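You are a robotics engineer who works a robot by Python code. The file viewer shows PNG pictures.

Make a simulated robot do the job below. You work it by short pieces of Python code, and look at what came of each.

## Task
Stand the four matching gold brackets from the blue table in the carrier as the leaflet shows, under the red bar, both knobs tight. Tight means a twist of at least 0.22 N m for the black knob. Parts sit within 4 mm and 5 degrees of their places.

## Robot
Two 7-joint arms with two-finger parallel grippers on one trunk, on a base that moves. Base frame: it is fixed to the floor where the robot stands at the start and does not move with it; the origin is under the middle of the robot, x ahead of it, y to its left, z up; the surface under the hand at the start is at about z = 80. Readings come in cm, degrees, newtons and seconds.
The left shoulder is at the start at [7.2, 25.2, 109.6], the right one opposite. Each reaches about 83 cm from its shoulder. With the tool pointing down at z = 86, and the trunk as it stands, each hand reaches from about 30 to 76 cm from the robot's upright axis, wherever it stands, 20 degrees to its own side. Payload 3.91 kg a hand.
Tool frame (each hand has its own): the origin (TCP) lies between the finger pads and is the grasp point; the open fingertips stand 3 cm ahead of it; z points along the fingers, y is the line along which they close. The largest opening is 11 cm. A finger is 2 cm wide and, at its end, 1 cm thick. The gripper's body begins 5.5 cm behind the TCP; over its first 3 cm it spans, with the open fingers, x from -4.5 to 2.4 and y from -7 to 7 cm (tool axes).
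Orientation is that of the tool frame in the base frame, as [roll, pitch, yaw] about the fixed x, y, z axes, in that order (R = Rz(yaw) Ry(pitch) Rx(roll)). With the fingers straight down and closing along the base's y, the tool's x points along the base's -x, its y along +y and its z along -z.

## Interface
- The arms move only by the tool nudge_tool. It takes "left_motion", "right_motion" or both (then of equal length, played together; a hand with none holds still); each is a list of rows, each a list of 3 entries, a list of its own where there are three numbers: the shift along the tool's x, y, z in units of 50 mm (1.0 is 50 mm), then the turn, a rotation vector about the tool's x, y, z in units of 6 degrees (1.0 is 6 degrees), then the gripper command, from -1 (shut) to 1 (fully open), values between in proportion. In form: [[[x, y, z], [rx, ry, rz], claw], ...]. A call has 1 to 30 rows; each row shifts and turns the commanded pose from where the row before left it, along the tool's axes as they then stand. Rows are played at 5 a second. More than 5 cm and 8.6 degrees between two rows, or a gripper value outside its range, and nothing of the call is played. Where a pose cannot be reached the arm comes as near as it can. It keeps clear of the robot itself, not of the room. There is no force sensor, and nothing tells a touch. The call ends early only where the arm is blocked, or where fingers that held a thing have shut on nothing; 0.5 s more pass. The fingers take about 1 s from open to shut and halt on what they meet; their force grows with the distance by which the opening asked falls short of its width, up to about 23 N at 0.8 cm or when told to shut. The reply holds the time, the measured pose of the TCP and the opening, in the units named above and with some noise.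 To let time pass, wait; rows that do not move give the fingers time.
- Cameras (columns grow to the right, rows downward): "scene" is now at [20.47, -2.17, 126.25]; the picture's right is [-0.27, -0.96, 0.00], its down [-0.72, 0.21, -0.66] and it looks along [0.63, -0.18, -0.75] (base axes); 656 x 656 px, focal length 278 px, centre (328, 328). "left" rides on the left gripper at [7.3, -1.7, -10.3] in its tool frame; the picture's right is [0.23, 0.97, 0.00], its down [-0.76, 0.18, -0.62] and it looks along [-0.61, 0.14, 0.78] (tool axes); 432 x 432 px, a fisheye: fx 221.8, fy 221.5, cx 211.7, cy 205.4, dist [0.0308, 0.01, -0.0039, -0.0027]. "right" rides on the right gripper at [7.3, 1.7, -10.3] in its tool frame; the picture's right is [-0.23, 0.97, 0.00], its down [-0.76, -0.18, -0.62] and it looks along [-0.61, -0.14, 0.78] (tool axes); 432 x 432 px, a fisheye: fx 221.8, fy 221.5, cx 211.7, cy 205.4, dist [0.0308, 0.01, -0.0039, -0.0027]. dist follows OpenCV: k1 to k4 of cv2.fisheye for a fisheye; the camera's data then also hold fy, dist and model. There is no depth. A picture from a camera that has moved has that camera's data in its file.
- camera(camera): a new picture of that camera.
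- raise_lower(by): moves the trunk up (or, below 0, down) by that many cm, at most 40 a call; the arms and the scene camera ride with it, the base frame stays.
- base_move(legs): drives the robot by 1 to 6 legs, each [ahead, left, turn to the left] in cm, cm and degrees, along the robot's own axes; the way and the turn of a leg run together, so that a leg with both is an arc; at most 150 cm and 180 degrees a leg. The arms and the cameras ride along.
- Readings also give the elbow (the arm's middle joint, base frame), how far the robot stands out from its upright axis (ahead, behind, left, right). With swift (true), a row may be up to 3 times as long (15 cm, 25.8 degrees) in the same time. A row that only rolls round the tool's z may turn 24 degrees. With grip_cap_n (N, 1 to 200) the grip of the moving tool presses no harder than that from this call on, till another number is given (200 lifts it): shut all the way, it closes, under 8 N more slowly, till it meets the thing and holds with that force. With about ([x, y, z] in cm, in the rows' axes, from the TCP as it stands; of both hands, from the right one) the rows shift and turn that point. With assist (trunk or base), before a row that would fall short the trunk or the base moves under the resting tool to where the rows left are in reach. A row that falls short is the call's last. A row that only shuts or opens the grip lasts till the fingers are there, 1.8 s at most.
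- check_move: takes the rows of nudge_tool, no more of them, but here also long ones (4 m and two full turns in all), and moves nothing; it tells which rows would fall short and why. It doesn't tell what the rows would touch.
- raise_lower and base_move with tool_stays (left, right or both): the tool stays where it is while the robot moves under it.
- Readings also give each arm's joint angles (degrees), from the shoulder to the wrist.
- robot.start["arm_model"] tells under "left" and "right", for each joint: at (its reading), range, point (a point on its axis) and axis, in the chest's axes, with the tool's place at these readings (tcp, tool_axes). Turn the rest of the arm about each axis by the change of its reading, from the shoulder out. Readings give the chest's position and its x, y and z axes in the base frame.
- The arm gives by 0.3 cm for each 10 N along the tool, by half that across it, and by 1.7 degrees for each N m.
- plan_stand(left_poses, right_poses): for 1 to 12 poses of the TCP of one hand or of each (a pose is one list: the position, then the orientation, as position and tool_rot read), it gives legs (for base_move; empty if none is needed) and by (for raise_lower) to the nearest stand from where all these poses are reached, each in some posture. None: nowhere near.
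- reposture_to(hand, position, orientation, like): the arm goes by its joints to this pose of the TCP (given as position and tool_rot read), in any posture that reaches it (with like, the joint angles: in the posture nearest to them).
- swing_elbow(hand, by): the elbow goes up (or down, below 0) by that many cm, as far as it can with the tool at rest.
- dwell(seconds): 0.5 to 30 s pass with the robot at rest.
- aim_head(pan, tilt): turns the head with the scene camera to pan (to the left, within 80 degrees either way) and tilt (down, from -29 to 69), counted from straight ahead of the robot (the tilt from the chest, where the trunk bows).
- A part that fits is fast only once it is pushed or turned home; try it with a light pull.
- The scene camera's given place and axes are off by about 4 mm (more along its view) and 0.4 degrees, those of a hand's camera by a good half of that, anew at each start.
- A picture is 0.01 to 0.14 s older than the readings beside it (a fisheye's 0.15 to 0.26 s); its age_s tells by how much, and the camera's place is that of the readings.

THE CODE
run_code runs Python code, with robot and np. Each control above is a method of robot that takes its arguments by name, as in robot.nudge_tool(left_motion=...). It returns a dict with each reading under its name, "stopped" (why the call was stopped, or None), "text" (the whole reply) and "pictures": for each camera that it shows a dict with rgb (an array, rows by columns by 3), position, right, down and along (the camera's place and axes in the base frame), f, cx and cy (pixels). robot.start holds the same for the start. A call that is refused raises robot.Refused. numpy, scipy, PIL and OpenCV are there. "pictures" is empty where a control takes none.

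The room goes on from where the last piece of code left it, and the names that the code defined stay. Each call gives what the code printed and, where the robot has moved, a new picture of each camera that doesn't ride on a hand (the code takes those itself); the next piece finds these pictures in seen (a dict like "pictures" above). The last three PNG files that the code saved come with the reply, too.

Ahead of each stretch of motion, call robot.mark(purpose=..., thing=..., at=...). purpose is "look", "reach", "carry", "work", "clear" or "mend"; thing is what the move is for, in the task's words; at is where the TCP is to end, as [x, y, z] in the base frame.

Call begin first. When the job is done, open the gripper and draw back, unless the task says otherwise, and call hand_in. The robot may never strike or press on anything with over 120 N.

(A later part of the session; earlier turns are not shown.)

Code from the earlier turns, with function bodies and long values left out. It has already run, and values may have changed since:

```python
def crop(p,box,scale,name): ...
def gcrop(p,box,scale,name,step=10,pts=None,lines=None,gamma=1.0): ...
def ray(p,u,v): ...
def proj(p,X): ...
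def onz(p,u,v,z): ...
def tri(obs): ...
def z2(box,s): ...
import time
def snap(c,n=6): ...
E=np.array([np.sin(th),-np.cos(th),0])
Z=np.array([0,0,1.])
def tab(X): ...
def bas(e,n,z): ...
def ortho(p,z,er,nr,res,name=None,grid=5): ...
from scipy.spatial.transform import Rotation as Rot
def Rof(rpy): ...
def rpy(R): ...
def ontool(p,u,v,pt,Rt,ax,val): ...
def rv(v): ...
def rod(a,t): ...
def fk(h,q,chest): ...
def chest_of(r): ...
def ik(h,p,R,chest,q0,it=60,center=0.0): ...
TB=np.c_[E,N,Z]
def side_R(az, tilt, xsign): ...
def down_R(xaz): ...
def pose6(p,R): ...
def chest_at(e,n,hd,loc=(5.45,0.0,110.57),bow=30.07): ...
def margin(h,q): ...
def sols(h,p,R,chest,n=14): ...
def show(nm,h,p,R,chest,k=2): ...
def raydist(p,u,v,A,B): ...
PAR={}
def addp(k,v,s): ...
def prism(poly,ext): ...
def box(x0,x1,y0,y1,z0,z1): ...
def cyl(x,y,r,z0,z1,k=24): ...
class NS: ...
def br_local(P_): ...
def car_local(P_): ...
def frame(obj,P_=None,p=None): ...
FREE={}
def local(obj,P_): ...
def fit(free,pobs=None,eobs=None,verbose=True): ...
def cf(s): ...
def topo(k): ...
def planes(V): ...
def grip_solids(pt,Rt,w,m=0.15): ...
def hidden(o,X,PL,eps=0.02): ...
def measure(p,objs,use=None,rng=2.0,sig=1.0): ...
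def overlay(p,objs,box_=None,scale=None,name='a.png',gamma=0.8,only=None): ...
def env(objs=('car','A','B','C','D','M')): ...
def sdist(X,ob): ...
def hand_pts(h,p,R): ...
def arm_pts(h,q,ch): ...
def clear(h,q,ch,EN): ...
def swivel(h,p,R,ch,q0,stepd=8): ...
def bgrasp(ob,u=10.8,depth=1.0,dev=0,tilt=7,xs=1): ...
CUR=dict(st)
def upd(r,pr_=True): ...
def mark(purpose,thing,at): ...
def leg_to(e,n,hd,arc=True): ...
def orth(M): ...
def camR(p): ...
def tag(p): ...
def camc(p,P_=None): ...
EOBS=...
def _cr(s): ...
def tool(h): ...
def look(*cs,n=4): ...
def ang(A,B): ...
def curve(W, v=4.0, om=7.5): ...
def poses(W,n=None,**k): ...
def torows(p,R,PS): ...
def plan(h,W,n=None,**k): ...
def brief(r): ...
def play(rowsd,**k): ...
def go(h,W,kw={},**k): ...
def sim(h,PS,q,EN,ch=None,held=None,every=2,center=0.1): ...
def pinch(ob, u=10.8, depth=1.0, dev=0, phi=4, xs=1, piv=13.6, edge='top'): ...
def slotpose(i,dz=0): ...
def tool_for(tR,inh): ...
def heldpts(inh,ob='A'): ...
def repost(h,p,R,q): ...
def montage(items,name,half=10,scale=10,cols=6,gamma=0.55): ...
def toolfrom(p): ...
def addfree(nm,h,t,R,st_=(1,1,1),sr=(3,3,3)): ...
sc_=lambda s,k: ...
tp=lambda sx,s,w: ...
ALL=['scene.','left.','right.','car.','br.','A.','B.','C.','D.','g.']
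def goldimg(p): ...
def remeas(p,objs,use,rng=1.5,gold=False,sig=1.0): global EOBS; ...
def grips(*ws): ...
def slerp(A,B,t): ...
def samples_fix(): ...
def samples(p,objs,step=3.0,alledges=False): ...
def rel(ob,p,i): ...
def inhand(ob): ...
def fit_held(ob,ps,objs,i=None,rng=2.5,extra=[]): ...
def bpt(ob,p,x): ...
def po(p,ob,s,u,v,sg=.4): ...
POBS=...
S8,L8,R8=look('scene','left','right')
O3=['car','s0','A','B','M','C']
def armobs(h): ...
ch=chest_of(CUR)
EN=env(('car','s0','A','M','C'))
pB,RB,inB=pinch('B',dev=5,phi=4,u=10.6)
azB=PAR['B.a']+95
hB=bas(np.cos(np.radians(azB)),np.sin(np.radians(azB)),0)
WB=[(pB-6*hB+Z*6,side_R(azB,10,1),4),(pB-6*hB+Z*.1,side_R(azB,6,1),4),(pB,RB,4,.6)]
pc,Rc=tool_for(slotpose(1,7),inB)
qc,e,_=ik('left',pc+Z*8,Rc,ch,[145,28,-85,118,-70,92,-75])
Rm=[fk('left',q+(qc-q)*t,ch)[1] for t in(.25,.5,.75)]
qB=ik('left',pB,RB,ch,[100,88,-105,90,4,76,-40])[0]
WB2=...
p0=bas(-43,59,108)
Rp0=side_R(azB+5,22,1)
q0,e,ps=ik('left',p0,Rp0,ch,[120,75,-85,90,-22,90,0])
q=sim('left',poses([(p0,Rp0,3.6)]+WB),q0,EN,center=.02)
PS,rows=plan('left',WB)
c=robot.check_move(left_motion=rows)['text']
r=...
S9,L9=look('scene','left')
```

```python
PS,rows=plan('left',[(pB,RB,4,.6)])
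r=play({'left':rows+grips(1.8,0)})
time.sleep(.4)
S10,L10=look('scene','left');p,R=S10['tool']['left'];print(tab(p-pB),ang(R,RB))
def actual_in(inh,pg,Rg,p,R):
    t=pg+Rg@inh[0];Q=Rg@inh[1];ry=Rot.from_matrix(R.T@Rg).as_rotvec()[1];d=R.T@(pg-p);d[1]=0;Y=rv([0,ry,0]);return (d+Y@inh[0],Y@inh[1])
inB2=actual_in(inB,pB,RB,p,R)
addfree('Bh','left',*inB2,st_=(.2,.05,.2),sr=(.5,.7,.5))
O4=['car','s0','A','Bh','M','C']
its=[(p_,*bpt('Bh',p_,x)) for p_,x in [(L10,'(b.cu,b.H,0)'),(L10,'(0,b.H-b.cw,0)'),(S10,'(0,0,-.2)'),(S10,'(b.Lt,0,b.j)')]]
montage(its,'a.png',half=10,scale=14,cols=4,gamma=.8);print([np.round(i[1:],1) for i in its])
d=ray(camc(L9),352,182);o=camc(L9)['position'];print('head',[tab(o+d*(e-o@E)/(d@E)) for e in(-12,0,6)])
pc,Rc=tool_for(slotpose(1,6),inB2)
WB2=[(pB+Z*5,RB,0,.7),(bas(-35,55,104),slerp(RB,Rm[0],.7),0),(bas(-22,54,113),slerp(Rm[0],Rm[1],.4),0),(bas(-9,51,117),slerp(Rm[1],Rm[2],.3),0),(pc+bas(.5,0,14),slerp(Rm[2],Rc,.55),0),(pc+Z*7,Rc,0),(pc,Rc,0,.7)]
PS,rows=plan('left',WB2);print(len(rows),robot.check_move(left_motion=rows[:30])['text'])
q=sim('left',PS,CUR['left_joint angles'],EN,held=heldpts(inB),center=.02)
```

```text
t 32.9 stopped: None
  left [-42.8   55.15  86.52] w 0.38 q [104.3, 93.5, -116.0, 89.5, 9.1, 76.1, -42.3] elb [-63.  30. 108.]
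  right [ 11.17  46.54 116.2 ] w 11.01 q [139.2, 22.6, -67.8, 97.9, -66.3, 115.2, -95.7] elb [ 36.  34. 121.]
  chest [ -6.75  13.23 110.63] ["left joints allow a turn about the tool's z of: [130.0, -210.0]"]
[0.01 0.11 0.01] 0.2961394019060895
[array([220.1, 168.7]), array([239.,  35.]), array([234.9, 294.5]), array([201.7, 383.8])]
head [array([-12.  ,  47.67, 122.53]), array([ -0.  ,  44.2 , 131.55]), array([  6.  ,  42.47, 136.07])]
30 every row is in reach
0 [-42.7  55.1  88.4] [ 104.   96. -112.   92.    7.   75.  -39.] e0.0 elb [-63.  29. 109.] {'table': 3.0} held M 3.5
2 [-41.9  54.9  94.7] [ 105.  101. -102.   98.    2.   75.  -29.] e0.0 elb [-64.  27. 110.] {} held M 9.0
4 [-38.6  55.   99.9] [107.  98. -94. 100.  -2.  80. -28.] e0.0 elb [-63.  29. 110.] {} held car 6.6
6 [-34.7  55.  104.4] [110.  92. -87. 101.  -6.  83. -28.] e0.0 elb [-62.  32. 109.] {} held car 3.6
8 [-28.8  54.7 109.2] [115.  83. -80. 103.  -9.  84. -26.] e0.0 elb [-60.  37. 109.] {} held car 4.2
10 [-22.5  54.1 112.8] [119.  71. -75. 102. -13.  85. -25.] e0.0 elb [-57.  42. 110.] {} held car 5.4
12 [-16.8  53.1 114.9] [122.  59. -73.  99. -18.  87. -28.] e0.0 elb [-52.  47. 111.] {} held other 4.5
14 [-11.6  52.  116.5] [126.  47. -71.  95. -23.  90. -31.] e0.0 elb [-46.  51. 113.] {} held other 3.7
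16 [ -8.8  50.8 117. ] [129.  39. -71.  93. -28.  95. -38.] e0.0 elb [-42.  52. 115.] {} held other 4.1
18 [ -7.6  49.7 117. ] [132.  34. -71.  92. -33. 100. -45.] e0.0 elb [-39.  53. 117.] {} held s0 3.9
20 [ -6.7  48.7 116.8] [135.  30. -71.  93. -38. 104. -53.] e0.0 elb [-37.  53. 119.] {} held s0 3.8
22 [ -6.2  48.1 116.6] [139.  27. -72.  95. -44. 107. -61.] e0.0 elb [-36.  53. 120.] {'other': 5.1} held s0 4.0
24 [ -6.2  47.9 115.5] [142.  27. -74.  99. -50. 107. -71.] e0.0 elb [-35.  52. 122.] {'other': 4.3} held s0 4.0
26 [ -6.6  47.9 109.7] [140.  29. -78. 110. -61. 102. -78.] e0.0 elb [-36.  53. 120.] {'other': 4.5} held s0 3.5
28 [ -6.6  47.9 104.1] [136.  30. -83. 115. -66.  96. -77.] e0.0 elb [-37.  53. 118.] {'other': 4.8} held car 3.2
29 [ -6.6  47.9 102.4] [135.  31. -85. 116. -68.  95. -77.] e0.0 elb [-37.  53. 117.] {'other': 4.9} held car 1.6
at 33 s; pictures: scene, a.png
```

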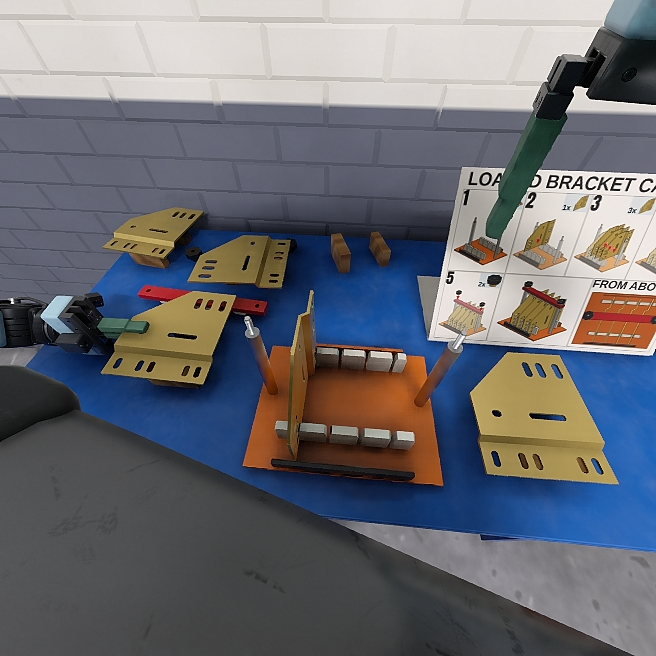

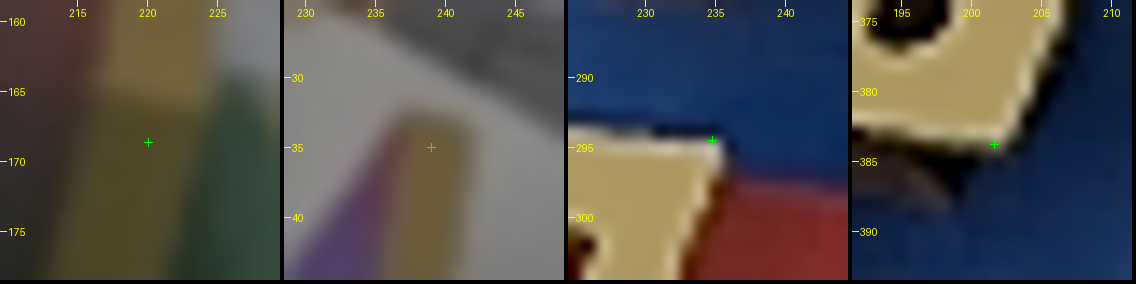

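```python
sc=camc(S9);Rs=np.c_[sc['right'],sc['down'],sc['along']]
for u,v in [(303,208),(352,181),(393,243),(322,229)]:
    x=ontool(camc(L9),u,v,sc['position'],Rs,2,-.5);print(x,tab(sc['position']+Rs@x))
def headobs(p):
    sc=camc(p);Rs=np.c_[sc['right'],sc['down'],sc['along']];V=box(-11,11,-17,5,-4,0)@Rs.T+sc['position']
    return ([planes(V)],np.vstack([np.linspace(V[a],V[b],25) for a,b,_,_ in topo(4)[1]]))
EN['head']=headobs(S10)
WB2=[(pB+Z*5,RB,0,.7),(bas(-36,55.5,104),slerp(RB,Rm[0],.7),0),(bas(-22,56,113),slerp(Rm[0],Rm[1],.4),0),(bas(-9,56,117),slerp(Rm[1],Rm[2],.3),0),(pc+bas(.5,6,12.5),slerp(Rm[2],Rc,.55),0),(pc+bas(0,2.5,6),Rc,0),(pc,Rc,0,.7)]
PS,rows=plan('left',WB2);print(len(rows),robot.check_move(left_motion=rows[:30])['text'])
q=sim('left',PS,CUR['left_joint angles'],EN,held=heldpts(inB),center=.02)
```

```text
[12.9   3.55 -0.5 ] [  7.72  26.39 123.55]
[ 13.19 -17.13  -0.5 ] [  6.54  42.66 136.26]
[-17.04 -17.18  -0.5 ] [-23.57  39.99 136.29]
[-0.78 -0.22 -0.5 ] [ -6.17  28.12 125.87]
30 every row is in reach
0 [-42.7  55.1  88.4] [ 104.   96. -112.   92.    7.   75.  -39.] e0.0 elb [-63.  29. 109.] {'table': 3.0} held M 3.5
2 [-42.1  55.   94.7] [ 105.  101. -102.   98.    2.   75.  -29.] e0.0 elb [-64.  27. 110.] {} held M 9.0
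4 [-39.3  55.2  99.9] [107.  98. -94.  99.  -2.  81. -28.] e0.0 elb [-63.  29. 110.] {} held car 7.3
6 [-35.7  55.5 104.3] [110.  92. -87.  99.  -6.  86. -28.] e0.0 elb [-62.  32. 109.] {} held car 4.6
8 [-29.6  55.8 109. ] [115.  82. -80. 100.  -9.  86. -26.] e0.0 elb [-60.  37. 109.] {} held car 3.7
10 [-22.9  56.  112.6] [119.  69. -76.  98. -13.  87. -26.] e0.0 elb [-56.  43. 110.] {} held car 4.1
12 [-17.1  56.1 114.8] [122.  56. -73.  92. -19.  90. -29.] e0.0 elb [-51.  48. 111.] {} held car 3.7
14 [-11.9  56.3 116.4] [126.  44. -72.  85. -24.  96. -35.] e0.0 elb [-44.  52. 113.] {} held other 1.9
16 [ -8.9  55.9 117. ] [130.  36. -73.  80. -29. 102. -43.] e0.0 elb [-40.  53. 115.] {} held other 2.0
18 [ -7.7  55.5 116.8] [133.  31. -74.  78. -35. 107. -53.] e0.0 elb [-37.  53. 117.] {} held s0 3.5
20 [ -6.9  55.2 116.4] [136.  28. -75.  78. -41. 110. -63.] e0.0 elb [-36.  53. 119.] {} held s0 2.6
22 [ -6.3  54.6 115.6] [139.  26. -78.  82. -47. 110. -73.] e0.0 elb [-35.  53. 120.] {} held s0 2.9
24 [ -6.1  53.4 114.2] [142.  26. -80.  89. -53. 108. -81.] e0.0 elb [-35.  52. 122.] {'other': 5.7} held s0 3.7
26 [ -6.5  50.8 109.3] [141.  29. -82. 105. -62. 101. -84.] e0.0 elb [-37.  52. 121.] {'other': 5.0} held s0 3.4
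28 [ -6.6  48.5 104. ] [138.  31. -86. 114. -66.  95. -79.] e0.0 elb [-37.  53. 119.] {'other': 4.8} held car 3.1
29 [ -6.6  47.9 102.4] [136.  31. -87. 116. -67.  93. -78.] e0.0 elb [-37.  53. 118.] {'other': 4.9} held car 1.6
at 33 s; pictures: scene
```

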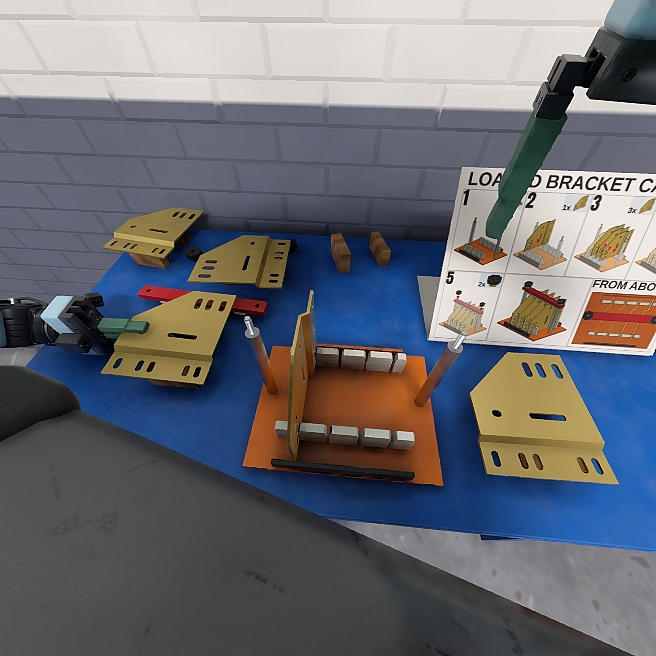

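```python
def headobs(p):
    sc=camc(p);Rs=np.c_[sc['right'],sc['down'],sc['along']];V=box(-17,13.2,-17.3,3.7,-4,0)@Rs.T+sc['position']
    return ([planes(V)],np.vstack([np.linspace(V[a],V[b],30) for a,b,_,_ in topo(4)[1]]))
EN['head']=headobs(S10)
pA,RA,inA=pinch('A',u=10.6,depth=.6,dev=-5,phi=4,xs=-1,piv=11.8,edge='long');azA=PAR['A.a']-95;hA=bas(np.cos(np.radians(azA)),np.sin(np.radians(azA)),0)
print(tab(pA))
qr=np.array(CUR['right_joint angles']);qa,e,ps=ik('right',pA-6*hA,RA,ch,[105,72,-112,85,-6,90,-40]);print(qa,e,tab(ps[3]))
Rn=[fk('right',qr+(qa-qr)*t,ch)[1] for t in(.25,.5,.75)];print([tab(fk('right',qr+(qa-qr)*t,ch)[0]) for t in(.25,.5,.75)])
ENr=env(('car','s0','A'));ENr['head']=EN['head']
WA=[(bas(17,45,110),Rn[0],9),(bas(24,45,103),Rn[1],6),(bas(32,45,95),Rn[2],4),(pA-5.5*hA+Z*.1,side_R(azA,6,-1),4)]
PS,rows=plan('right',WA+[(pA,RA,4,.6)]);print(len(rows),robot.check_move(right_motion=rows[:30])['text'])
q=sim('right',PS,qr,ENr,center=.02)
t,R=frame('D');
for nm,u,v in [('blk1 near L',337.3,271.5),('blk1 near R',349.5,271),('blk2 near L',380,265.5),('blk2 near R',388,264.5)]: print(nm,R.T@(onz(camc(S9),u,v,80)-t))
gcrop(S9,(320,220,400,280),10,'a.png')
```

```text
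[30.44 46.03 86.59]
[ 106.4    60.37 -110.03   69.01    0.56   90.15  -32.69] 6.269528450896258e-05 [ 49.34  18.7  104.05]
[array([ 15.86,  47.38, 108.68]), array([ 20.88,  47.69, 101.87]), array([27.41, 47.64, 94.74])]
27 every row is in reach
0 [ 11.8  46.3 115.6] [140.  25. -71.  98. -63. 113. -94.] e0.0 elb [ 37.  34. 121.] {'head': 2.0} 
2 [ 13.7  45.6 113.5] [139.  30. -76.  97. -55. 110. -88.] e0.0 elb [ 39.  32. 120.] {'head': 5.2} 
4 [ 15.8  45.2 111.3] [137.  34. -80.  96. -48. 108. -83.] e0.0 elb [ 41.  31. 119.] {} 
6 [ 18.1  44.9 108.9] [135.  39. -84.  95. -42. 106. -78.] e0.0 elb [ 43.  30. 117.] {} 
8 [ 20.4  44.9 106.6] [131.  43. -88.  93. -38. 105. -73.] e0.0 elb [ 44.  28. 115.] {} 
10 [ 22.7  45.  104.3] [128.  46. -91.  90. -33. 104. -68.] e0.0 elb [ 46.  27. 113.] {} 
12 [ 25.4  45.  101.7] [124.  50. -93.  86. -29. 104. -63.] e0.0 elb [ 47.  25. 111.] {} 
14 [28.2 44.9 99.1] [120.  53. -95.  82. -25. 104. -58.] e0.0 elb [ 48.  24. 109.] {} 
16 [30.9 44.9 96.5] [116.  55. -97.  78. -20. 103. -53.] e0.0 elb [ 48.  22. 108.] {} 
18 [32.8 45.1 93.7] [111.  57. -98.  74. -16. 101. -47.] e0.0 elb [ 49.  21. 106.] {} 
20 [34.1 45.3 91. ] [107.  59. -98.  73. -12.  97. -39.] e0.0 elb [ 49.  20. 105.] {'table': 5.1} 
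22 [35.3 45.5 88.3] [103.  61. -98.  72.  -9.  91. -32.] e0.0 elb [ 49.  18. 104.] {'table': 2.8} 
24 [34.1 45.8 86.6] [ 99.  62. -97.  74.  -6.  85. -27.] e0.0 elb [ 49.  17. 103.] {'table': 1.4} 
26 [30.4 46.  86.6] [ 97.  62. -95.  81.  -6.  79. -27.] e0.0 elb [ 49.  17. 102.] {'A': 4.8, 'table': 1.2} 
blk1 near L [ 5.02 10.28  5.8 ]
blk1 near R [ 7.98 10.85  5.8 ]
blk2 near L [16.01 10.76  5.8 ]
blk2 near R [18.09 10.9   5.8 ]
at 33 s; pictures: scene, a.png
```

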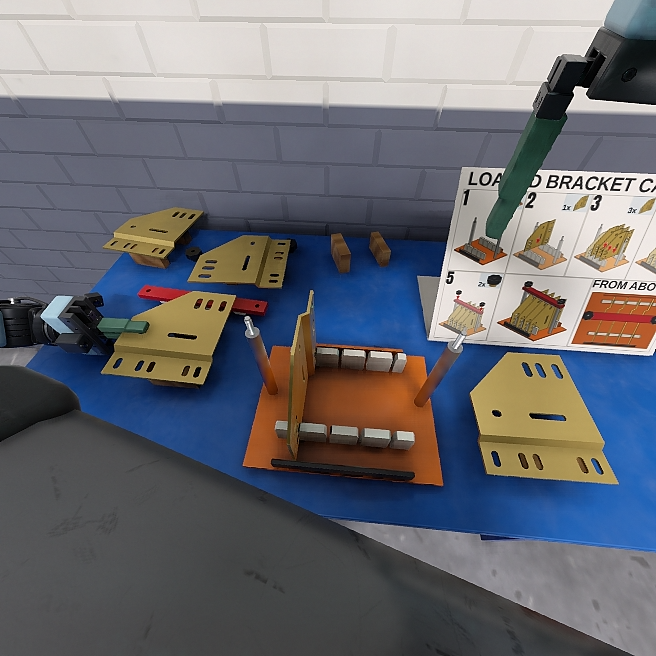

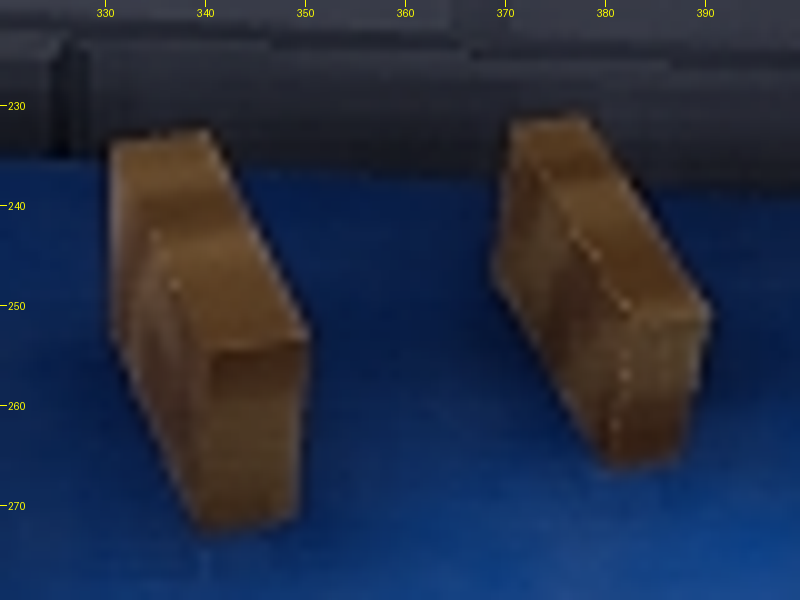

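```python
pA,RA,inA=pinch('A',u=10.8,depth=1.0,dev=-5,phi=4.5,xs=-1,piv=10.7,edge='long')
WA=[(bas(18,46,110),Rn[0],9),(bas(25,45.5,103),Rn[1],6),(bas(32.5,45,95),Rn[2],4),(pA-6*hA+Z*.1,side_R(azA,6,-1),4)]
mark('reach','gold bracket',pA)
r=go('right',WA)
fit(['Bh.'],pobs=[po(L10,'Bh','(b.cu,b.H,0)',220.4,165.9),po(L10,'Bh','(0,b.H-b.cw,0)',239.5,32.4)],eobs=[])
ih=inhand('Bh');pc,Rc=tool_for(slotpose(1,6),ih)
WB2=WB2[:4]+[(pc+bas(.7,6,13),slerp(Rm[2],Rc,.55),0),(pc+bas(0,2.5,6),Rc,0),(pc,Rc,0,.7)]
mark('carry','gold bracket',pc-6*Z)
if not r['stopped']: r=go('left',WB2,n=30)
time.sleep(.4)
S11,L11,R11=look('scene','left','right');rel('Bh',S11,1)
overlay(L11,O4,(70,0,330,230),4,'a.png');overlay(R11,O4,(100,0,340,260),4,'b.png')
its=[(p_,*bpt('Bh',p_,x)) for p_,x in [(L11,'(b.cu,b.H,0)'),(L11,'(0,b.H-b.cw,0)'),(S11,'(0,0,0)'),(S11,'(0,b.H-b.cw,0)')]]
montage(its,'c.png',half=10,scale=14,cols=4,gamma=.8);print([np.round(i[1:],1) for i in its])
```

```text
t 38.1 stopped: None
  left [-42.82  55.16  86.51] w 0.38 q [104.3, 93.4, -116.1, 89.4, 9.3, 76.3, -42.5] elb [-63.  30. 108.]
  right [36.12 45.31 86.64] w 4.2 q [109.0, 61.2, -112.8, 71.6, -0.3, 87.8, -32.1] elb [ 50.  18. 105.]
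  chest [ -6.75  13.22 110.67] ["right joints allow a turn about the tool's z of: [210.0, -150.0]"]
  rows 24 err [ 0.11 -0.05  0.07] [-0.23 -0.09  0.17]
Bh.t0=0.16(0.05) Bh.r0=-0.05(0.34) Bh.t1=-0.02(0.03) Bh.r1=0.33(0.44) Bh.t2=0.02(0.13) Bh.r2=-0.06(0.36)
pt rms 0.11
edge mad []
t 44.7 stopped: None
  left [ -6.29  48.13 101.67] w 0.38 q [136.9, 30.2, -88.5, 115.5, -67.1, 92.1, -78.7] elb [-37.  53. 118.]
  right [36.05 45.38 86.66] w 4.2 q [109.4, 61.2, -113.2, 71.6, -0.2, 87.8, -32.3] elb [ 49.  18. 105.]
  chest [ -6.75  13.28 110.62] ["left joints allow a turn about the tool's z of: [100.0, -270.0]"]
  rows 30 err [ 0.28  0.25 -0.61] [-0.68  0.61  0.02]
   near bottom [0.12 0.06 5.51]
   far bottom [0.11 0.06 5.29]
   top [0.29 0.26 5.38]
[array([220.4, 165.9]), array([239.5,  32.5]), array([326.3, 454.5]), array([327. , 433.7])]
at 45 s; pictures: scene, a.png, b.png, c.png
```

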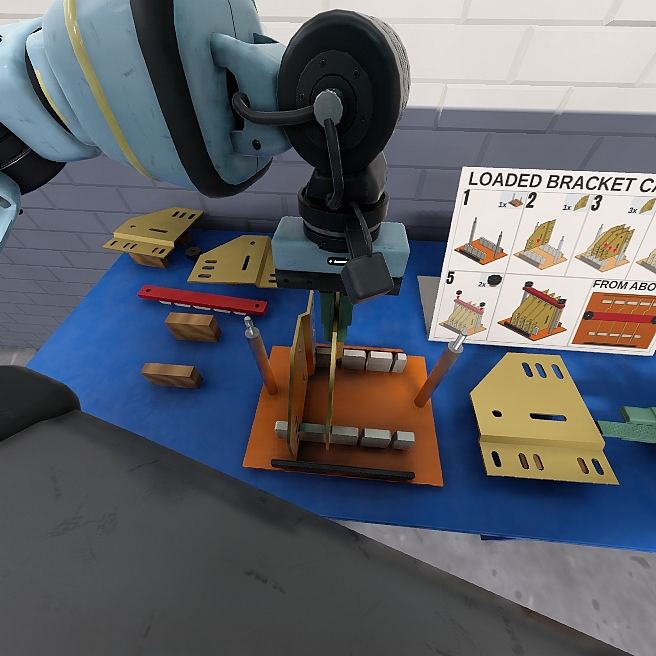

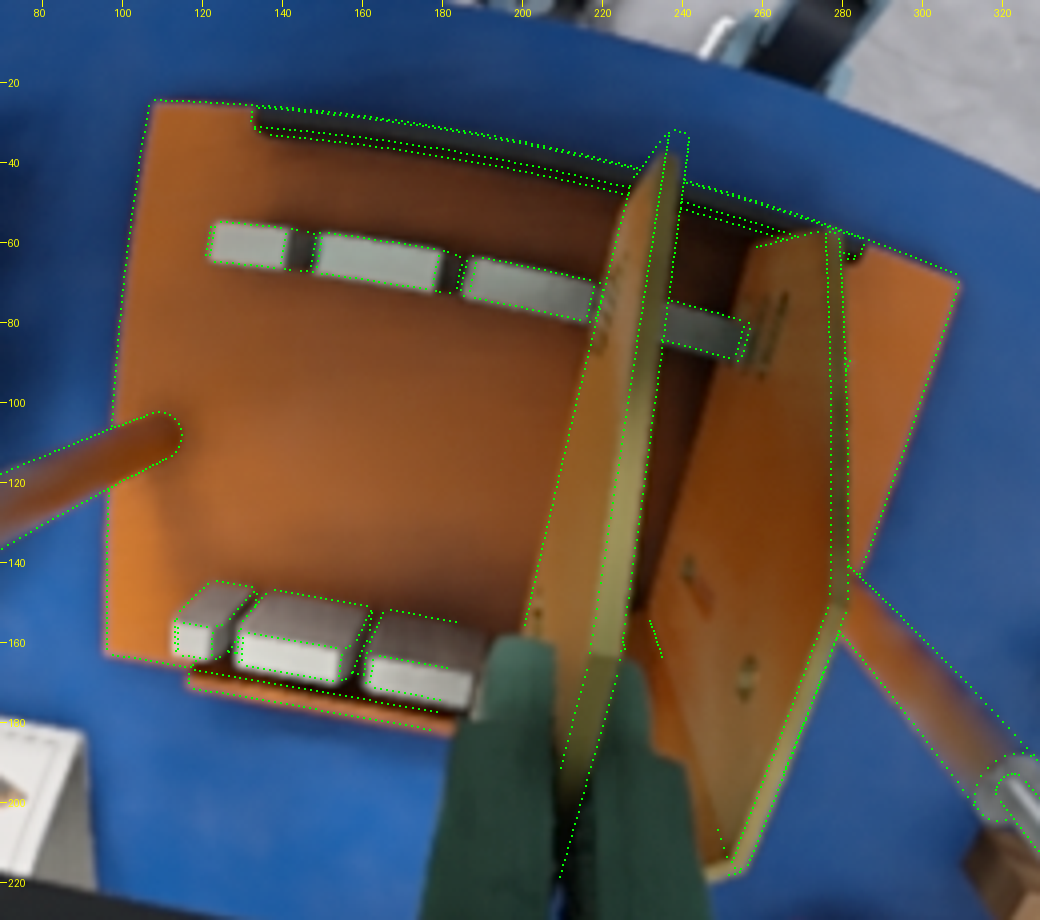

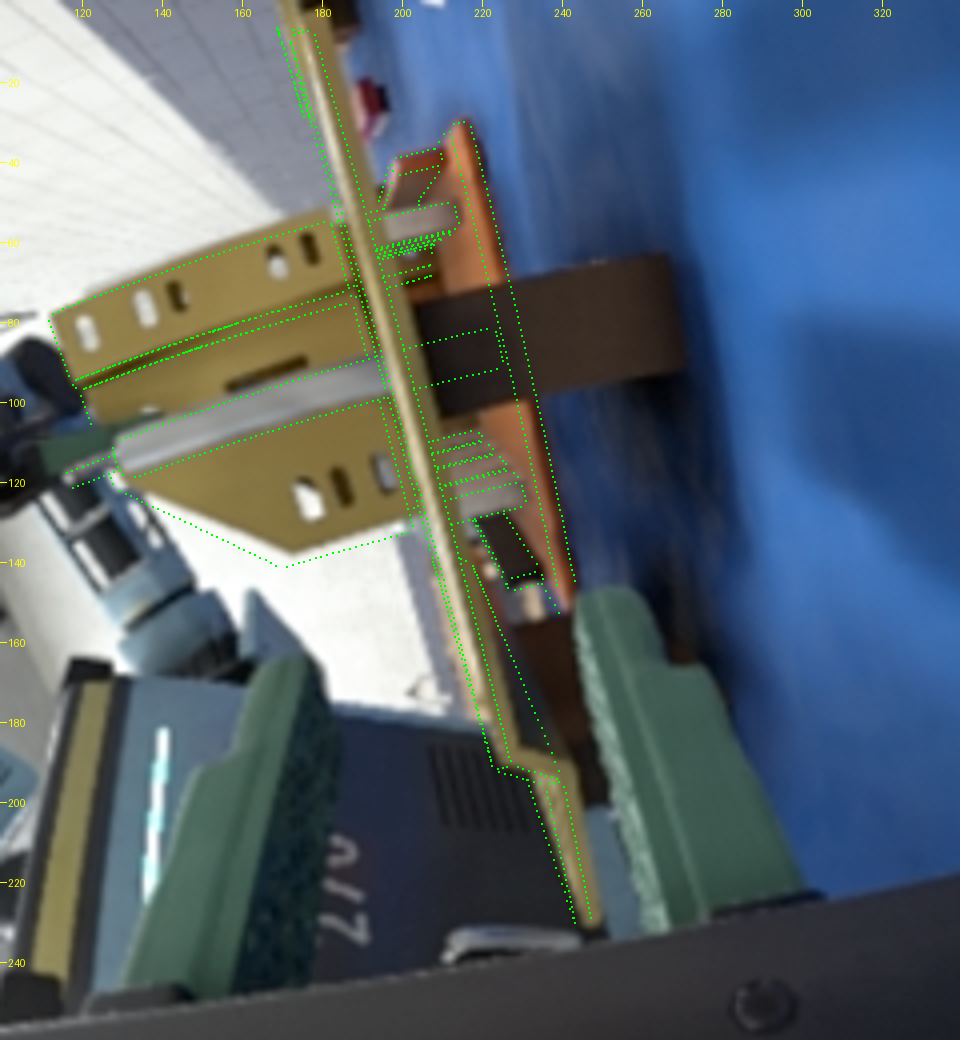

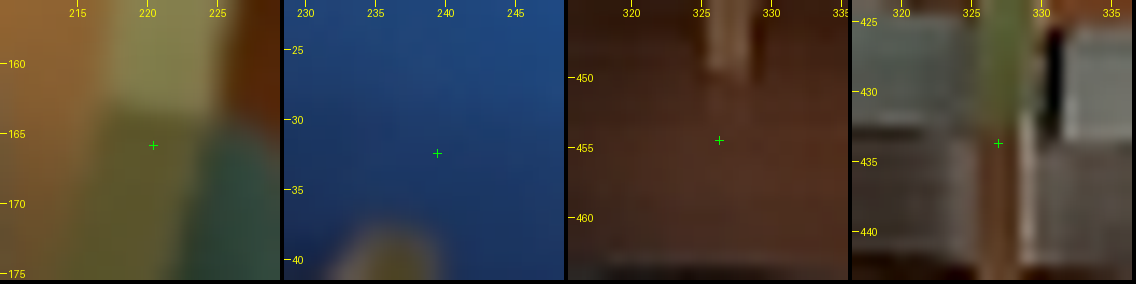

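```python
addfree('Bh','left',*inhand('Bh'),st_=(.4,.05,.4),sr=(.5,4,.5))
pb=[po(L11,'Bh','(b.cu,b.H,0)',220.5,163.6),po(L11,'Bh','(0,b.H-b.cw,0)',237,37.8),po(S11,'Bh','(0,0,0)',326.8,449.8),po(S11,'Bh','(0,b.H-b.cw,0)',327.2,432.3,.7),po(R11,'Bh','(0,b.H-b.cw,0)',172.5,138,1)]
def fit_held(ob,ps,objs,i=None,pobs=[],rng=2):
    if pobs: fit([ob+'.'],pobs=pobs,eobs=[],verbose=False)
    for it in range(2):
        eo=sum([measure(p,objs,use=[ob],rng=rng if it==0 else 1.5,sig=1.5) for p in ps],[])
        fit([ob+'.'],pobs=pobs,eobs=eo,verbose=it==1)
    if i is not None: rel(ob,ps[0],i)
fit_held('Bh',[S11,L11,R11],O4,1,pb)
POBS+=pb
addfree('s0',None,*slotpose(0),st_=(.15,.1,.1),sr=(1,.3,.3))
for it in range(2):
    remeas(L11,O4,['car','Bh','s0'],2);remeas(S11,O4,['Bh','s0']);remeas(R11,O4,['Bh','A'],3,sig=2);remeas(L9,O3,['B','s0'],2,sig=1.5);remeas(R8,O3,['s0'],2)
    fit(ALL+['Dh.','Bh.','s0.'],verbose=it==1)
rel('Bh',S11,1);rel('s0',S11,0)
overlay(L11,O4,(170,20,330,230),4,'a.png');overlay(R11,O4,(100,0,340,260),4,'b.png')
```

```text
Bh.t0=-0.05(0.03) Bh.r0=0.19(0.10) Bh.t1=0.02(0.02) Bh.r1=-2.57(0.20) Bh.t2=0.17(0.07) Bh.r2=0.07(0.16)
pt rms 0.57
edge mad [('s', 'Bh', 81, 0.25), ('l', 'Bh', 87, 0.24), ('r', 'Bh', 110, 0.63)]
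   near bottom [0.14 0.79 4.87]
   far bottom [0.15 0.78 5.49]
   top [0.26 0.25 5.22]
scene.t0=0.04(0.02) scene.r0=-0.03(0.05) scene.t1=-0.08(0.04) scene.r1=-0.05(0.03) scene.t2=0.70(0.05) scene.r2=-0.09(0.02) left.t0=0.23(0.01) left.r0=0.19(0.09) left.t1=-0.32(0.03) left.r1=-0.13(0.09) left.t2=-0.32(0.04) left.r2=-0.00(0.03) right.t0=-0.14(0.02) right.r0=-0.28(0.10) right.t1=-0.14(0.03) right.r1=-0.04(0.10) right.t2=0.40(0.05) right.r2=0.43(0.04) car.e=-4.27(0.01) car.n=48.40(0.02) car.psi=0.23(0.03) car.z=80.91(0.03) car.hw=14.45(0.02) car.n0=-12.12(0.02) car.n1=9.25(0.03) car.b0=-11.81(0.02) car.b1=-11.16(0.02) car.hb=1.82(0.07) car.lb=10.02(0.03) car.nc=-7.17(0.01) car.fc=6.02(0.02) car.tc=1.23(0.01) car.hc=4.43(0.03) car.p=4.59(0.01) car.sw=0.47(0.03) car.st=1.09(0.03) car.hl=9.98(0.02) car.w0=8.28(0.03) car.w1=9.05(0.03) car.hwall=2.15(0.05) car.px=12.45(0.01) car.ph=16.62(0.03) car.pt=19.42(0.04) car.pr=0.89(0.01) car.sr=0.35(0.01) br.Lm=14.17(0.02) br.Ls=14.83(0.02) br.Lt=18.91(0.02) br.H=16.45(0.02) br.cu=7.90(0.04) br.cw=8.05(0.05) br.j=0.98(0.01) br.t=0.39(0.01) br.hu=10.96(0.05) br.hw=13.39(0.04) A.e=30.89(0.03) A.n=56.66(0.03) A.a=-88.94(0.09) B.e=-27.26(0.03) B.n=65.60(0.03) B.a=-89.95(0.10) C.e=-45.06(0.10) C.n=95.56(0.08) C.a=-98.51(0.33) D.e=-15.92(0.03) D.n=89.20(0.07) D.a=19.54(0.22) br.z=85.77(0.02) scene.cx=-0.37(0.18) scene.cy=-0.30(0.22) scene.f=-0.24(0.12) left.cx=-0.46(0.39) left.cy=-0.57(0.32) left.f=0.00(0.12) left.k=0.12(0.11) right.cx=-1.22(0.42) right.cy=-0.54(0.38) right.f=0.00(0.14) right.k=0.31(0.12) g.x=2.42(0.04) g.z=-6.38(0.04) g.a=4.62(0.03) g.b=2.54(0.02) g.tx=1.00(0.02) g.tz=3.18(0.05) g.dw=0.16(0.02) Dh.t0=0.18(0.04) Dh.r0=0.17(0.07) Dh.t1=0.00(0.02) Dh.r1=0.98(0.21) Dh.t2=0.14(0.06) Dh.r2=-0.02(0.07) s0.t0=0.18(0.05) s0.r0=-0.09(0.11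) s0.t1=0.00(0.03) s0.r1=0.15(0.21) s0.t2=0.03(0.06) s0.r2=0.10(0.11) Bh.t0=-0.05(0.05) Bh.r0=0.22(0.09) Bh.t1=0.03(0.02) Bh.r1=-2.75(0.25) Bh.t2=0.20(0.08) Bh.r2=0.08(0.13)
pt rms 0.83
edge mad [('l', 'Dh', 105, 0.12), ('l', 'A', 14, 0.97), ('l', 'B', 153, 0.09), ('r', 'Dh', 63, 0.23), ('l', 'car', 515, 0.4), ('l', 's0', 93, 0.17), ('l', 'Bh', 88, 0.14), ('s', 's0', 126, 0.17), ('s', 'Bh', 81, 0.25), ('r', 'A', 143, 2.32), ('r', 'Bh', 163, 0.99), ('l', 's0', 91, 0.23), ('l', 'B', 106, 0.74), ('r', 's0', 86, 0.21)]
   near bottom [0.14 0.8  4.9 ]
   far bottom [0.15 0.79 5.59]
   top [0.26 0.2  5.29]
   near bottom [-0.04  0.13  0.12]
   far bottom [-0.08  0.13  0.08]
   top [-0.1   0.16  0.1 ]
at 45 s; pictures: a.png, b.png
```

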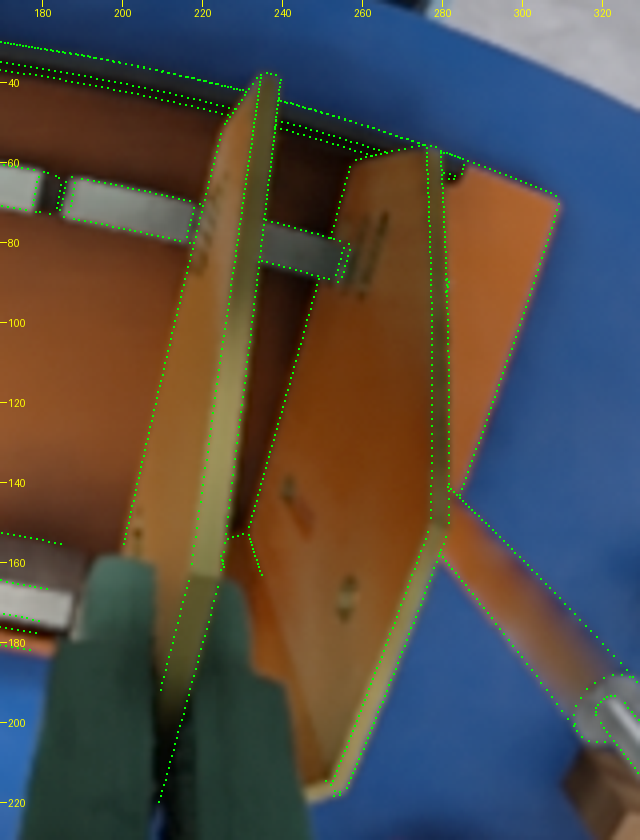

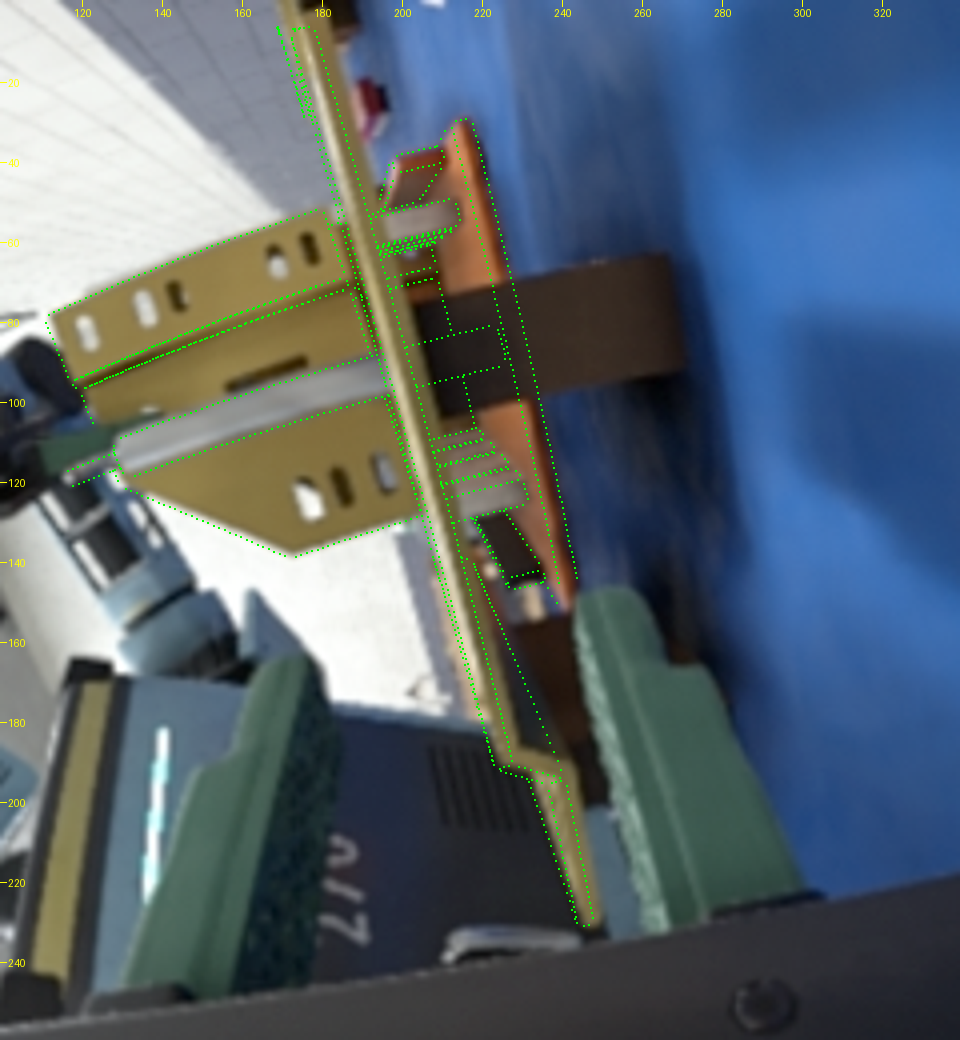

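```python
EOBS=[e for e in EOBS if not(e[0] is R11 and e[1]=='A')]
def relv(ob,i):
    p={'tool':{FREE[ob][0]:tool(FREE[ob][0])}};t,R=frame(ob,PAR,p);t0,R0_=slotpose(i);Rc_=frame('car')[1]
    return np.array([Rc_.T@(t+R@x-t0-R0_@x) for x in([0,0,0],[PAR['br.Lt'],0,0],[11,PAR['br.H'],0])])
def insert(ob,i,dz0=5.0):
    ih=inhand(ob);h=FREE[ob][0]
    r=go(h,[(*tool_for(slotpose(i,dz0),ih),0,.25),(*tool_for(slotpose(i,2.8),ih),0,.22)]);time.sleep(.3)
    d=relv(ob,i);print(d)
    if r['stopped'] or abs(d[:2,:2]).max()>.3: return False
    r=go(h,[(*tool_for(slotpose(i,2.2),ih),0,.2),(*tool_for(slotpose(i,-.05),ih),0,.25)]);time.sleep(.3);print(relv(ob,i));return True
print(insert('Bh',1))
S12,L12,R12=look('scene','left','right')
its=[(p_,*bpt('Bh',p_,x)) for p_,x in [(L12,'(b.cu,b.H,0)'),(L12,'(0,b.H-b.cw,0)'),(S12,'(0,0,0)'),(R12,'(b.Lt,b.H,b.j)')]]
montage(its,'c.png',half=10,scale=14,cols=4,gamma=.8);overlay(L12,O4,(70,0,340,230),4,'a.png')
```

```text
t 46.0 stopped: None
  left [-6.78 47.85 99.49] w 0.38 q [133.9, 32.0, -89.2, 117.5, -68.8, 89.9, -78.9] elb [-38.  53. 117.]
  right [36.07 45.37 86.64] w 4.2 q [109.4, 61.1, -113.2, 71.6, -0.2, 87.8, -32.3] elb [ 49.  18. 105.]
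  chest [ -6.72  13.27 110.61] ["left joints allow a turn about the tool's z of: [100.0, -270.0]"]
  rows 5 err [-0.25 -0.15  0.14] [ 0.24 -0.59  0.03]
[[-0.09 -0.08  2.9 ]
 [-0.1  -0.08  2.98]
 [-0.26 -0.15  2.94]]
t 47.4 stopped: None
  left [-6.65 48.1  96.53] w 0.38 q [131.1, 31.4, -91.8, 117.5, -72.0, 88.0, -79.0] elb [-37.  54. 115.]
  right [36.08 45.38 86.68] w 4.2 q [109.3, 61.1, -113.2, 71.5, -0.1, 87.8, -32.4] elb [ 50.  18. 105.]
  chest [ -6.72  13.19 110.67] ["left joints allow a turn about the tool's z of: [90.0, -270.0]"]
  rows 5 err [0.13 0.1  0.18] [-0.2   0.11  0.11]
[[0.12 0.05 0.16]
 [0.08 0.05 0.1 ]
 [0.13 0.1  0.13]]
True
at 47 s; pictures: scene, c.png, a.png
```

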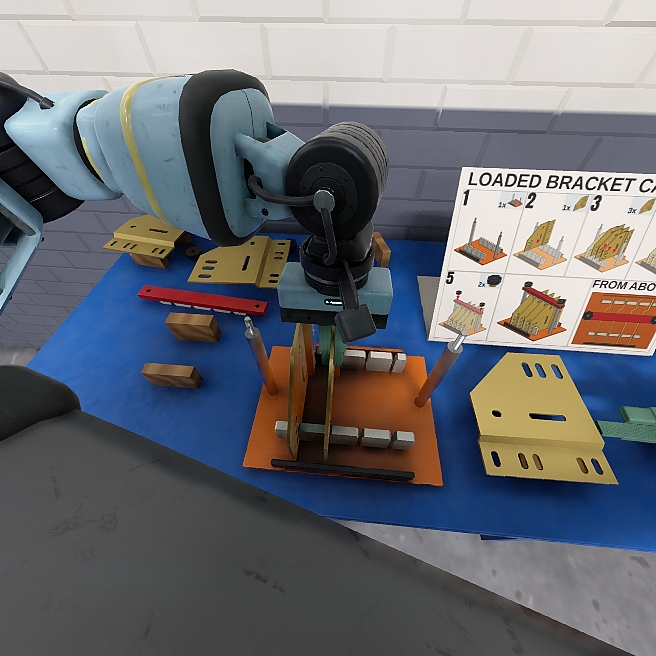

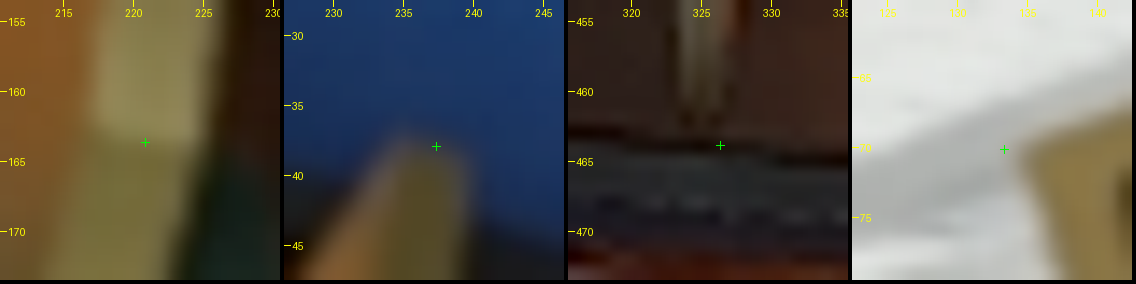

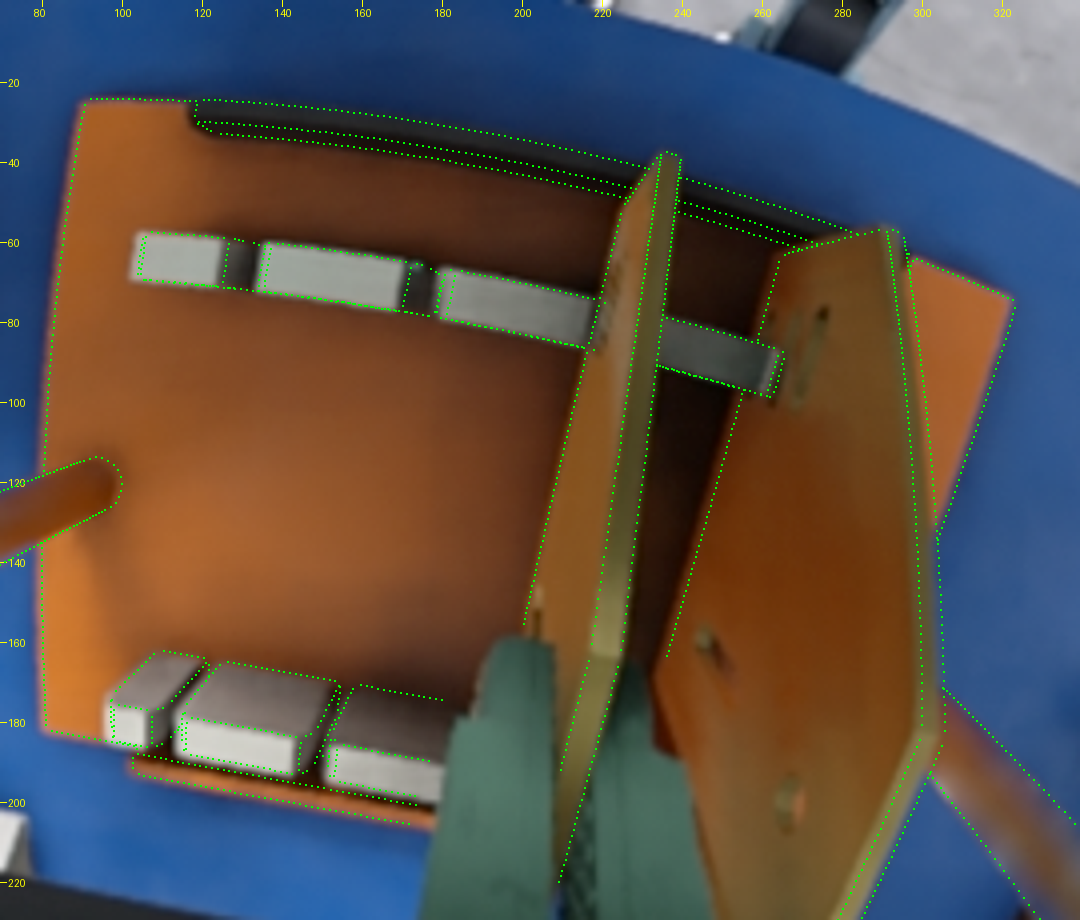

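```python
addfree('s1',None,*slotpose(1),st_=(.15,.1,.1),sr=(1,.3,.3))
EN=env(('car','s0','s1','M'));EN['head']=headobs(S12);ch=chest_of(CUR)
ql=np.array(CUR['left_joint angles']);pl,Rl=tool('left');qr=np.array(CUR['right_joint angles'])
inT=pinch('B',dev=0,phi=0,u=10.6,depth=1.2)[2]
print('--- option 1: plate level, u south')
pH=bas(-9,55,112);RH=side_R(-8,0,1);obj=(pH+RH@inT[0],RH@inT[1]);pHr,RHr=tool_for(obj,inA)
Wl=[(pl+Z*5.5,Rl,2.2),(bas(-11,51,108),Rm[2],3),(bas(-14,54,111),Rm[1],4),(pH-7*RH[:,2],RH,4),(pH,RH,4)]
q=sim('left',poses([(pl,Rl,2.2)]+Wl),ql,EN,center=.02,every=4)
pc,Rc=tool_for(slotpose(2,6),inT)
Wl2=[(bas(-6,55,116),side_R(-25,40,1),0),(bas(-3,54,119),side_R(-70,78,1),0),(bas(-2,53,118.5),side_R(-130,90,1),0),(pc+bas(0,4,14),Rc,0),(pc+bas(0,1,4),Rc,0),(pc,Rc,0)]
q=sim('left',poses([(pH,RH,0)]+Wl2),q,EN,center=.02,every=3,held=heldpts(inT))
q=sim('right',poses([(pA,RA,0),(pA+Z*6,RA,0),(bas(26,49,106),slerp(RA,RHr,.5),0),(bas(15,53,112),RHr,0),(pHr,RHr,0)]),qr,EN,center=.02,every=2,held=heldpts(inA))
print('--- option 2: right rolls it over')
RH2=side_R(-15,0,-1);obj=(pH+RH2@inT[0],RH2@inT[1]);pHr2,RHr2=tool_for(obj,inA)
q=sim('left',poses([(pl,Rl,2.2),(pl+Z*5.5,Rl,2.2),(pH-7*RH2[:,2],RH2,4),(pH,RH2,4)]),ql,EN,center=.02,every=3)
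q=sim('right',poses([(pA,RA,0),(pA+Z*8,RA,0),(bas(28,49,106),RA@rv([0,0,-np.pi/2]),0),(pHr2,RHr2,0)]),qr,EN,center=.02,every=4,held=heldpts(inA))
```

```text
--- option 1: plate level, u south
0 [-6.4 48.2 99. ] [133.  31. -90. 116. -69.  90. -79.] e0.0 elb [-37.  53. 117.] {'car': 5.8} 
4 [ -9.   49.7 106.5] [136.  36. -86. 106. -50.  96. -73.] e0.0 elb [-40.  52. 118.] {} 
8 [-11.9  51.8 108.9] [133.  44. -85.  99. -36.  96. -61.] e0.0 elb [-44.  51. 116.] {} 
12 [-13.8  53.8 110.8] [129.  51. -85.  95. -23.  91. -46.] e0.0 elb [-48.  50. 114.] {} 
16 [-14.8  54.8 111.4] [124.  59. -84.  99. -14.  79. -29.] e0.0 elb [-52.  47. 111.] {} 
20 [-15.4  55.4 111.8] [120.  69. -83. 108.  -7.  61. -12.] e0.0 elb [-56.  43. 110.] {} 
24 [-15.2  55.9 112. ] [118.  77. -83. 120.  -3.  40.   7.] e0.0 elb [-58.  40. 110.] {} 
26 [ -9.  55. 112.] [118.  68. -83. 122.  -6.  29.   9.] e0.0 elb [-55.  44. 109.] {} 
0 [ -8.7  55.  112.4] [124.  67. -87. 121. -12.  31.  17.] e0.0 elb [-55.  44. 111.] {} held car 9.9
3 [ -7.2  55.1 114.5] [140.  57. -92. 111. -30.  49.  40.] e0.0 elb [-51.  47. 117.] {} held car 7.3
6 [ -5.7  55.  116.3] [144.  45. -89.  99. -36.  72.  43.] e0.0 elb [-45.  50. 120.] {} held car 6.5
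9 [ -4.5  54.7 117.7] [146.  33. -85.  88. -42.  91.  36.] e0.0 elb [-39.  51. 123.] {} held car 6.4
12 [ -3.4  54.3 118.8] [149.  24. -84.  81. -48. 103.  23.] e0.0 elb [-34.  51. 125.] {} held s1 6.5
15 [ -2.7  53.8 119. ] [151.  19. -84.  81. -54. 108.   6.] e0.0 elb [-31.  50. 126.] {} held car 5.3
18 [ -2.3  53.5 118.8] [151.  18. -83.  83. -58. 109. -14.] e0.0 elb [-31.  50. 127.] {} held car 3.5
21 [ -2.1  53.1 118.6] [151.  18. -82.  85. -60. 108. -34.] e0.0 elb [-31.  50. 127.] {'head': 5.7} held car 3.1
24 [ -2.   52.8 118.3] [150.  18. -82.  87. -61. 108. -54.] e0.0 elb [-31.  50. 126.] {'head': 4.3} held car 5.5
27 [ -2.   52.6 117.6] [149.  19. -81.  88. -62. 108. -75.] e0.0 elb [-31.  51. 126.] {'head': 3.7} held s1 5.6
30 [ -2.   50.8 111.9] [145.  21. -83.  99. -64. 101. -83.] e0.0 elb [-32.  52. 124.] {'head': 4.8} held s1 3.2
33 [ -2.   48.1 102.2] [138.  22. -89. 112. -71.  91. -75.] e0.0 elb [-32.  53. 120.] {} held car 1.6
0 [30.  45.8 88.9] [ 110.   63. -110.   85.   -0.   77.  -30.] e0.0 elb [ 50.  18. 106.] {'table': 3.6} held car 5.5
2 [29.6 46.2 96.7] [ 116.   68. -105.   92.   -2.   75.  -18.] e0.0 elb [ 51.  16. 108.] {} held car 5.1
4 [ 27.2  48.2 104. ] [121.  68. -99.  97.  -0.  68.  -8.] e0.0 elb [ 51.  16. 109.] {} held car 3.8
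6 [ 22.3  50.9 109.4] [123.  64. -94. 102.   1.  56.  -1.] e0.0 elb [ 50.  18. 110.] {} held car 7.6
8 [ 15.3  53.  112. ] [124.  57. -91. 106.   1.  43.   2.] e0.0 elb [ 49.  22. 111.] {} held car 10.5
10 [  7.4  53.1 112. ] [123.  49. -90. 111.  -0.  30.   3.] e0.0 elb [ 47.  26. 111.] {} held car 10.5
11 [  5.1  52.8 112. ] [123.  46. -89. 112.  -1.  26.   4.] e0.0 elb [ 46.  27. 111.] {} held car 10.6
--- option 2: right rolls it over
0 [-6.4 48.2 99. ] [133.  31. -90. 116. -69.  90. -79.] e0.0 elb [-37.  53. 117.] {'car': 5.7} 
3 [ -8.   49.6 106.6] [135.  40. -80. 116. -63.  88. -87.] e0.0 elb [-42.  52. 117.] {} 
6 [-10.1  51.6 108.8] [ 127.   53.  -71.  118.  -60.   76. -100.] e0.0 elb [-49.  49. 113.] {} 
9 [-12.2  53.5 110.3] [ 114.   63.  -62.  118.  -50.   63. -119.] e0.0 elb [-54.  46. 109.] {} 
12 [-14.4  55.5 111.4] [  97.   68.  -51.  116.  -32.   54. -143.] e0.0 elb [-56.  43. 106.] {} 
15 [-11.2  55.6 112. ] [  86.   61.  -44.  116.  -29.   47. -151.] e0.0 elb [-54.  44. 101.] {} 
16 [ -9.  55. 112.] [  87.   58.  -45.  117.  -33.   44. -148.] e0.0 elb [-52.  45. 101.] {} 
0 [30.  45.8 88.9] [ 110.   63. -110.   85.   -0.   77.  -30.] e0.0 elb [ 50.  18. 106.] {'table': 3.6} held car 5.5
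4 [29.8 46.3 99.9] [115.  69. -98.  93.  -3.  76. -29.] e0.0 elb [ 51.  15. 108.] {} held car 5.2
8 [ 29.3  47.1 102.6] [111.  68. -88.  93.  -6.  76. -51.] e0.0 elb [ 51.  15. 107.] {} held car 4.9
12 [ 28.6  48.2 104.6] [107.  66. -80.  92.  -8.  75. -75.] e0.0 elb [ 50.  16. 107.] {} held car 4.5
16 [ 26.5  49.7 107.4] [106.  63. -72.  94. -13.  72. -96.] e0.0 elb [ 50.  18. 106.] {} held car 4.4
20 [ 19.6  50.6 109.7] [ 103.   59.  -65.  103.  -20.   59. -115.] e0.0 elb [ 49.  20. 105.] {} held car 7.5
24 [ 10.9  51.1 111.3] [  99.   49.  -59.  110.  -32.   44. -131.] e0.0 elb [ 47.  24. 103.] {} held car 11.1
27 [  4.8  51.5 112. ] [  96.   40.  -56.  113.  -45.   37. -139.] e0.0 elb [ 44.  28. 100.] {} held car 11.7
at 47 s; pictures: none, as the robot has not moved
```

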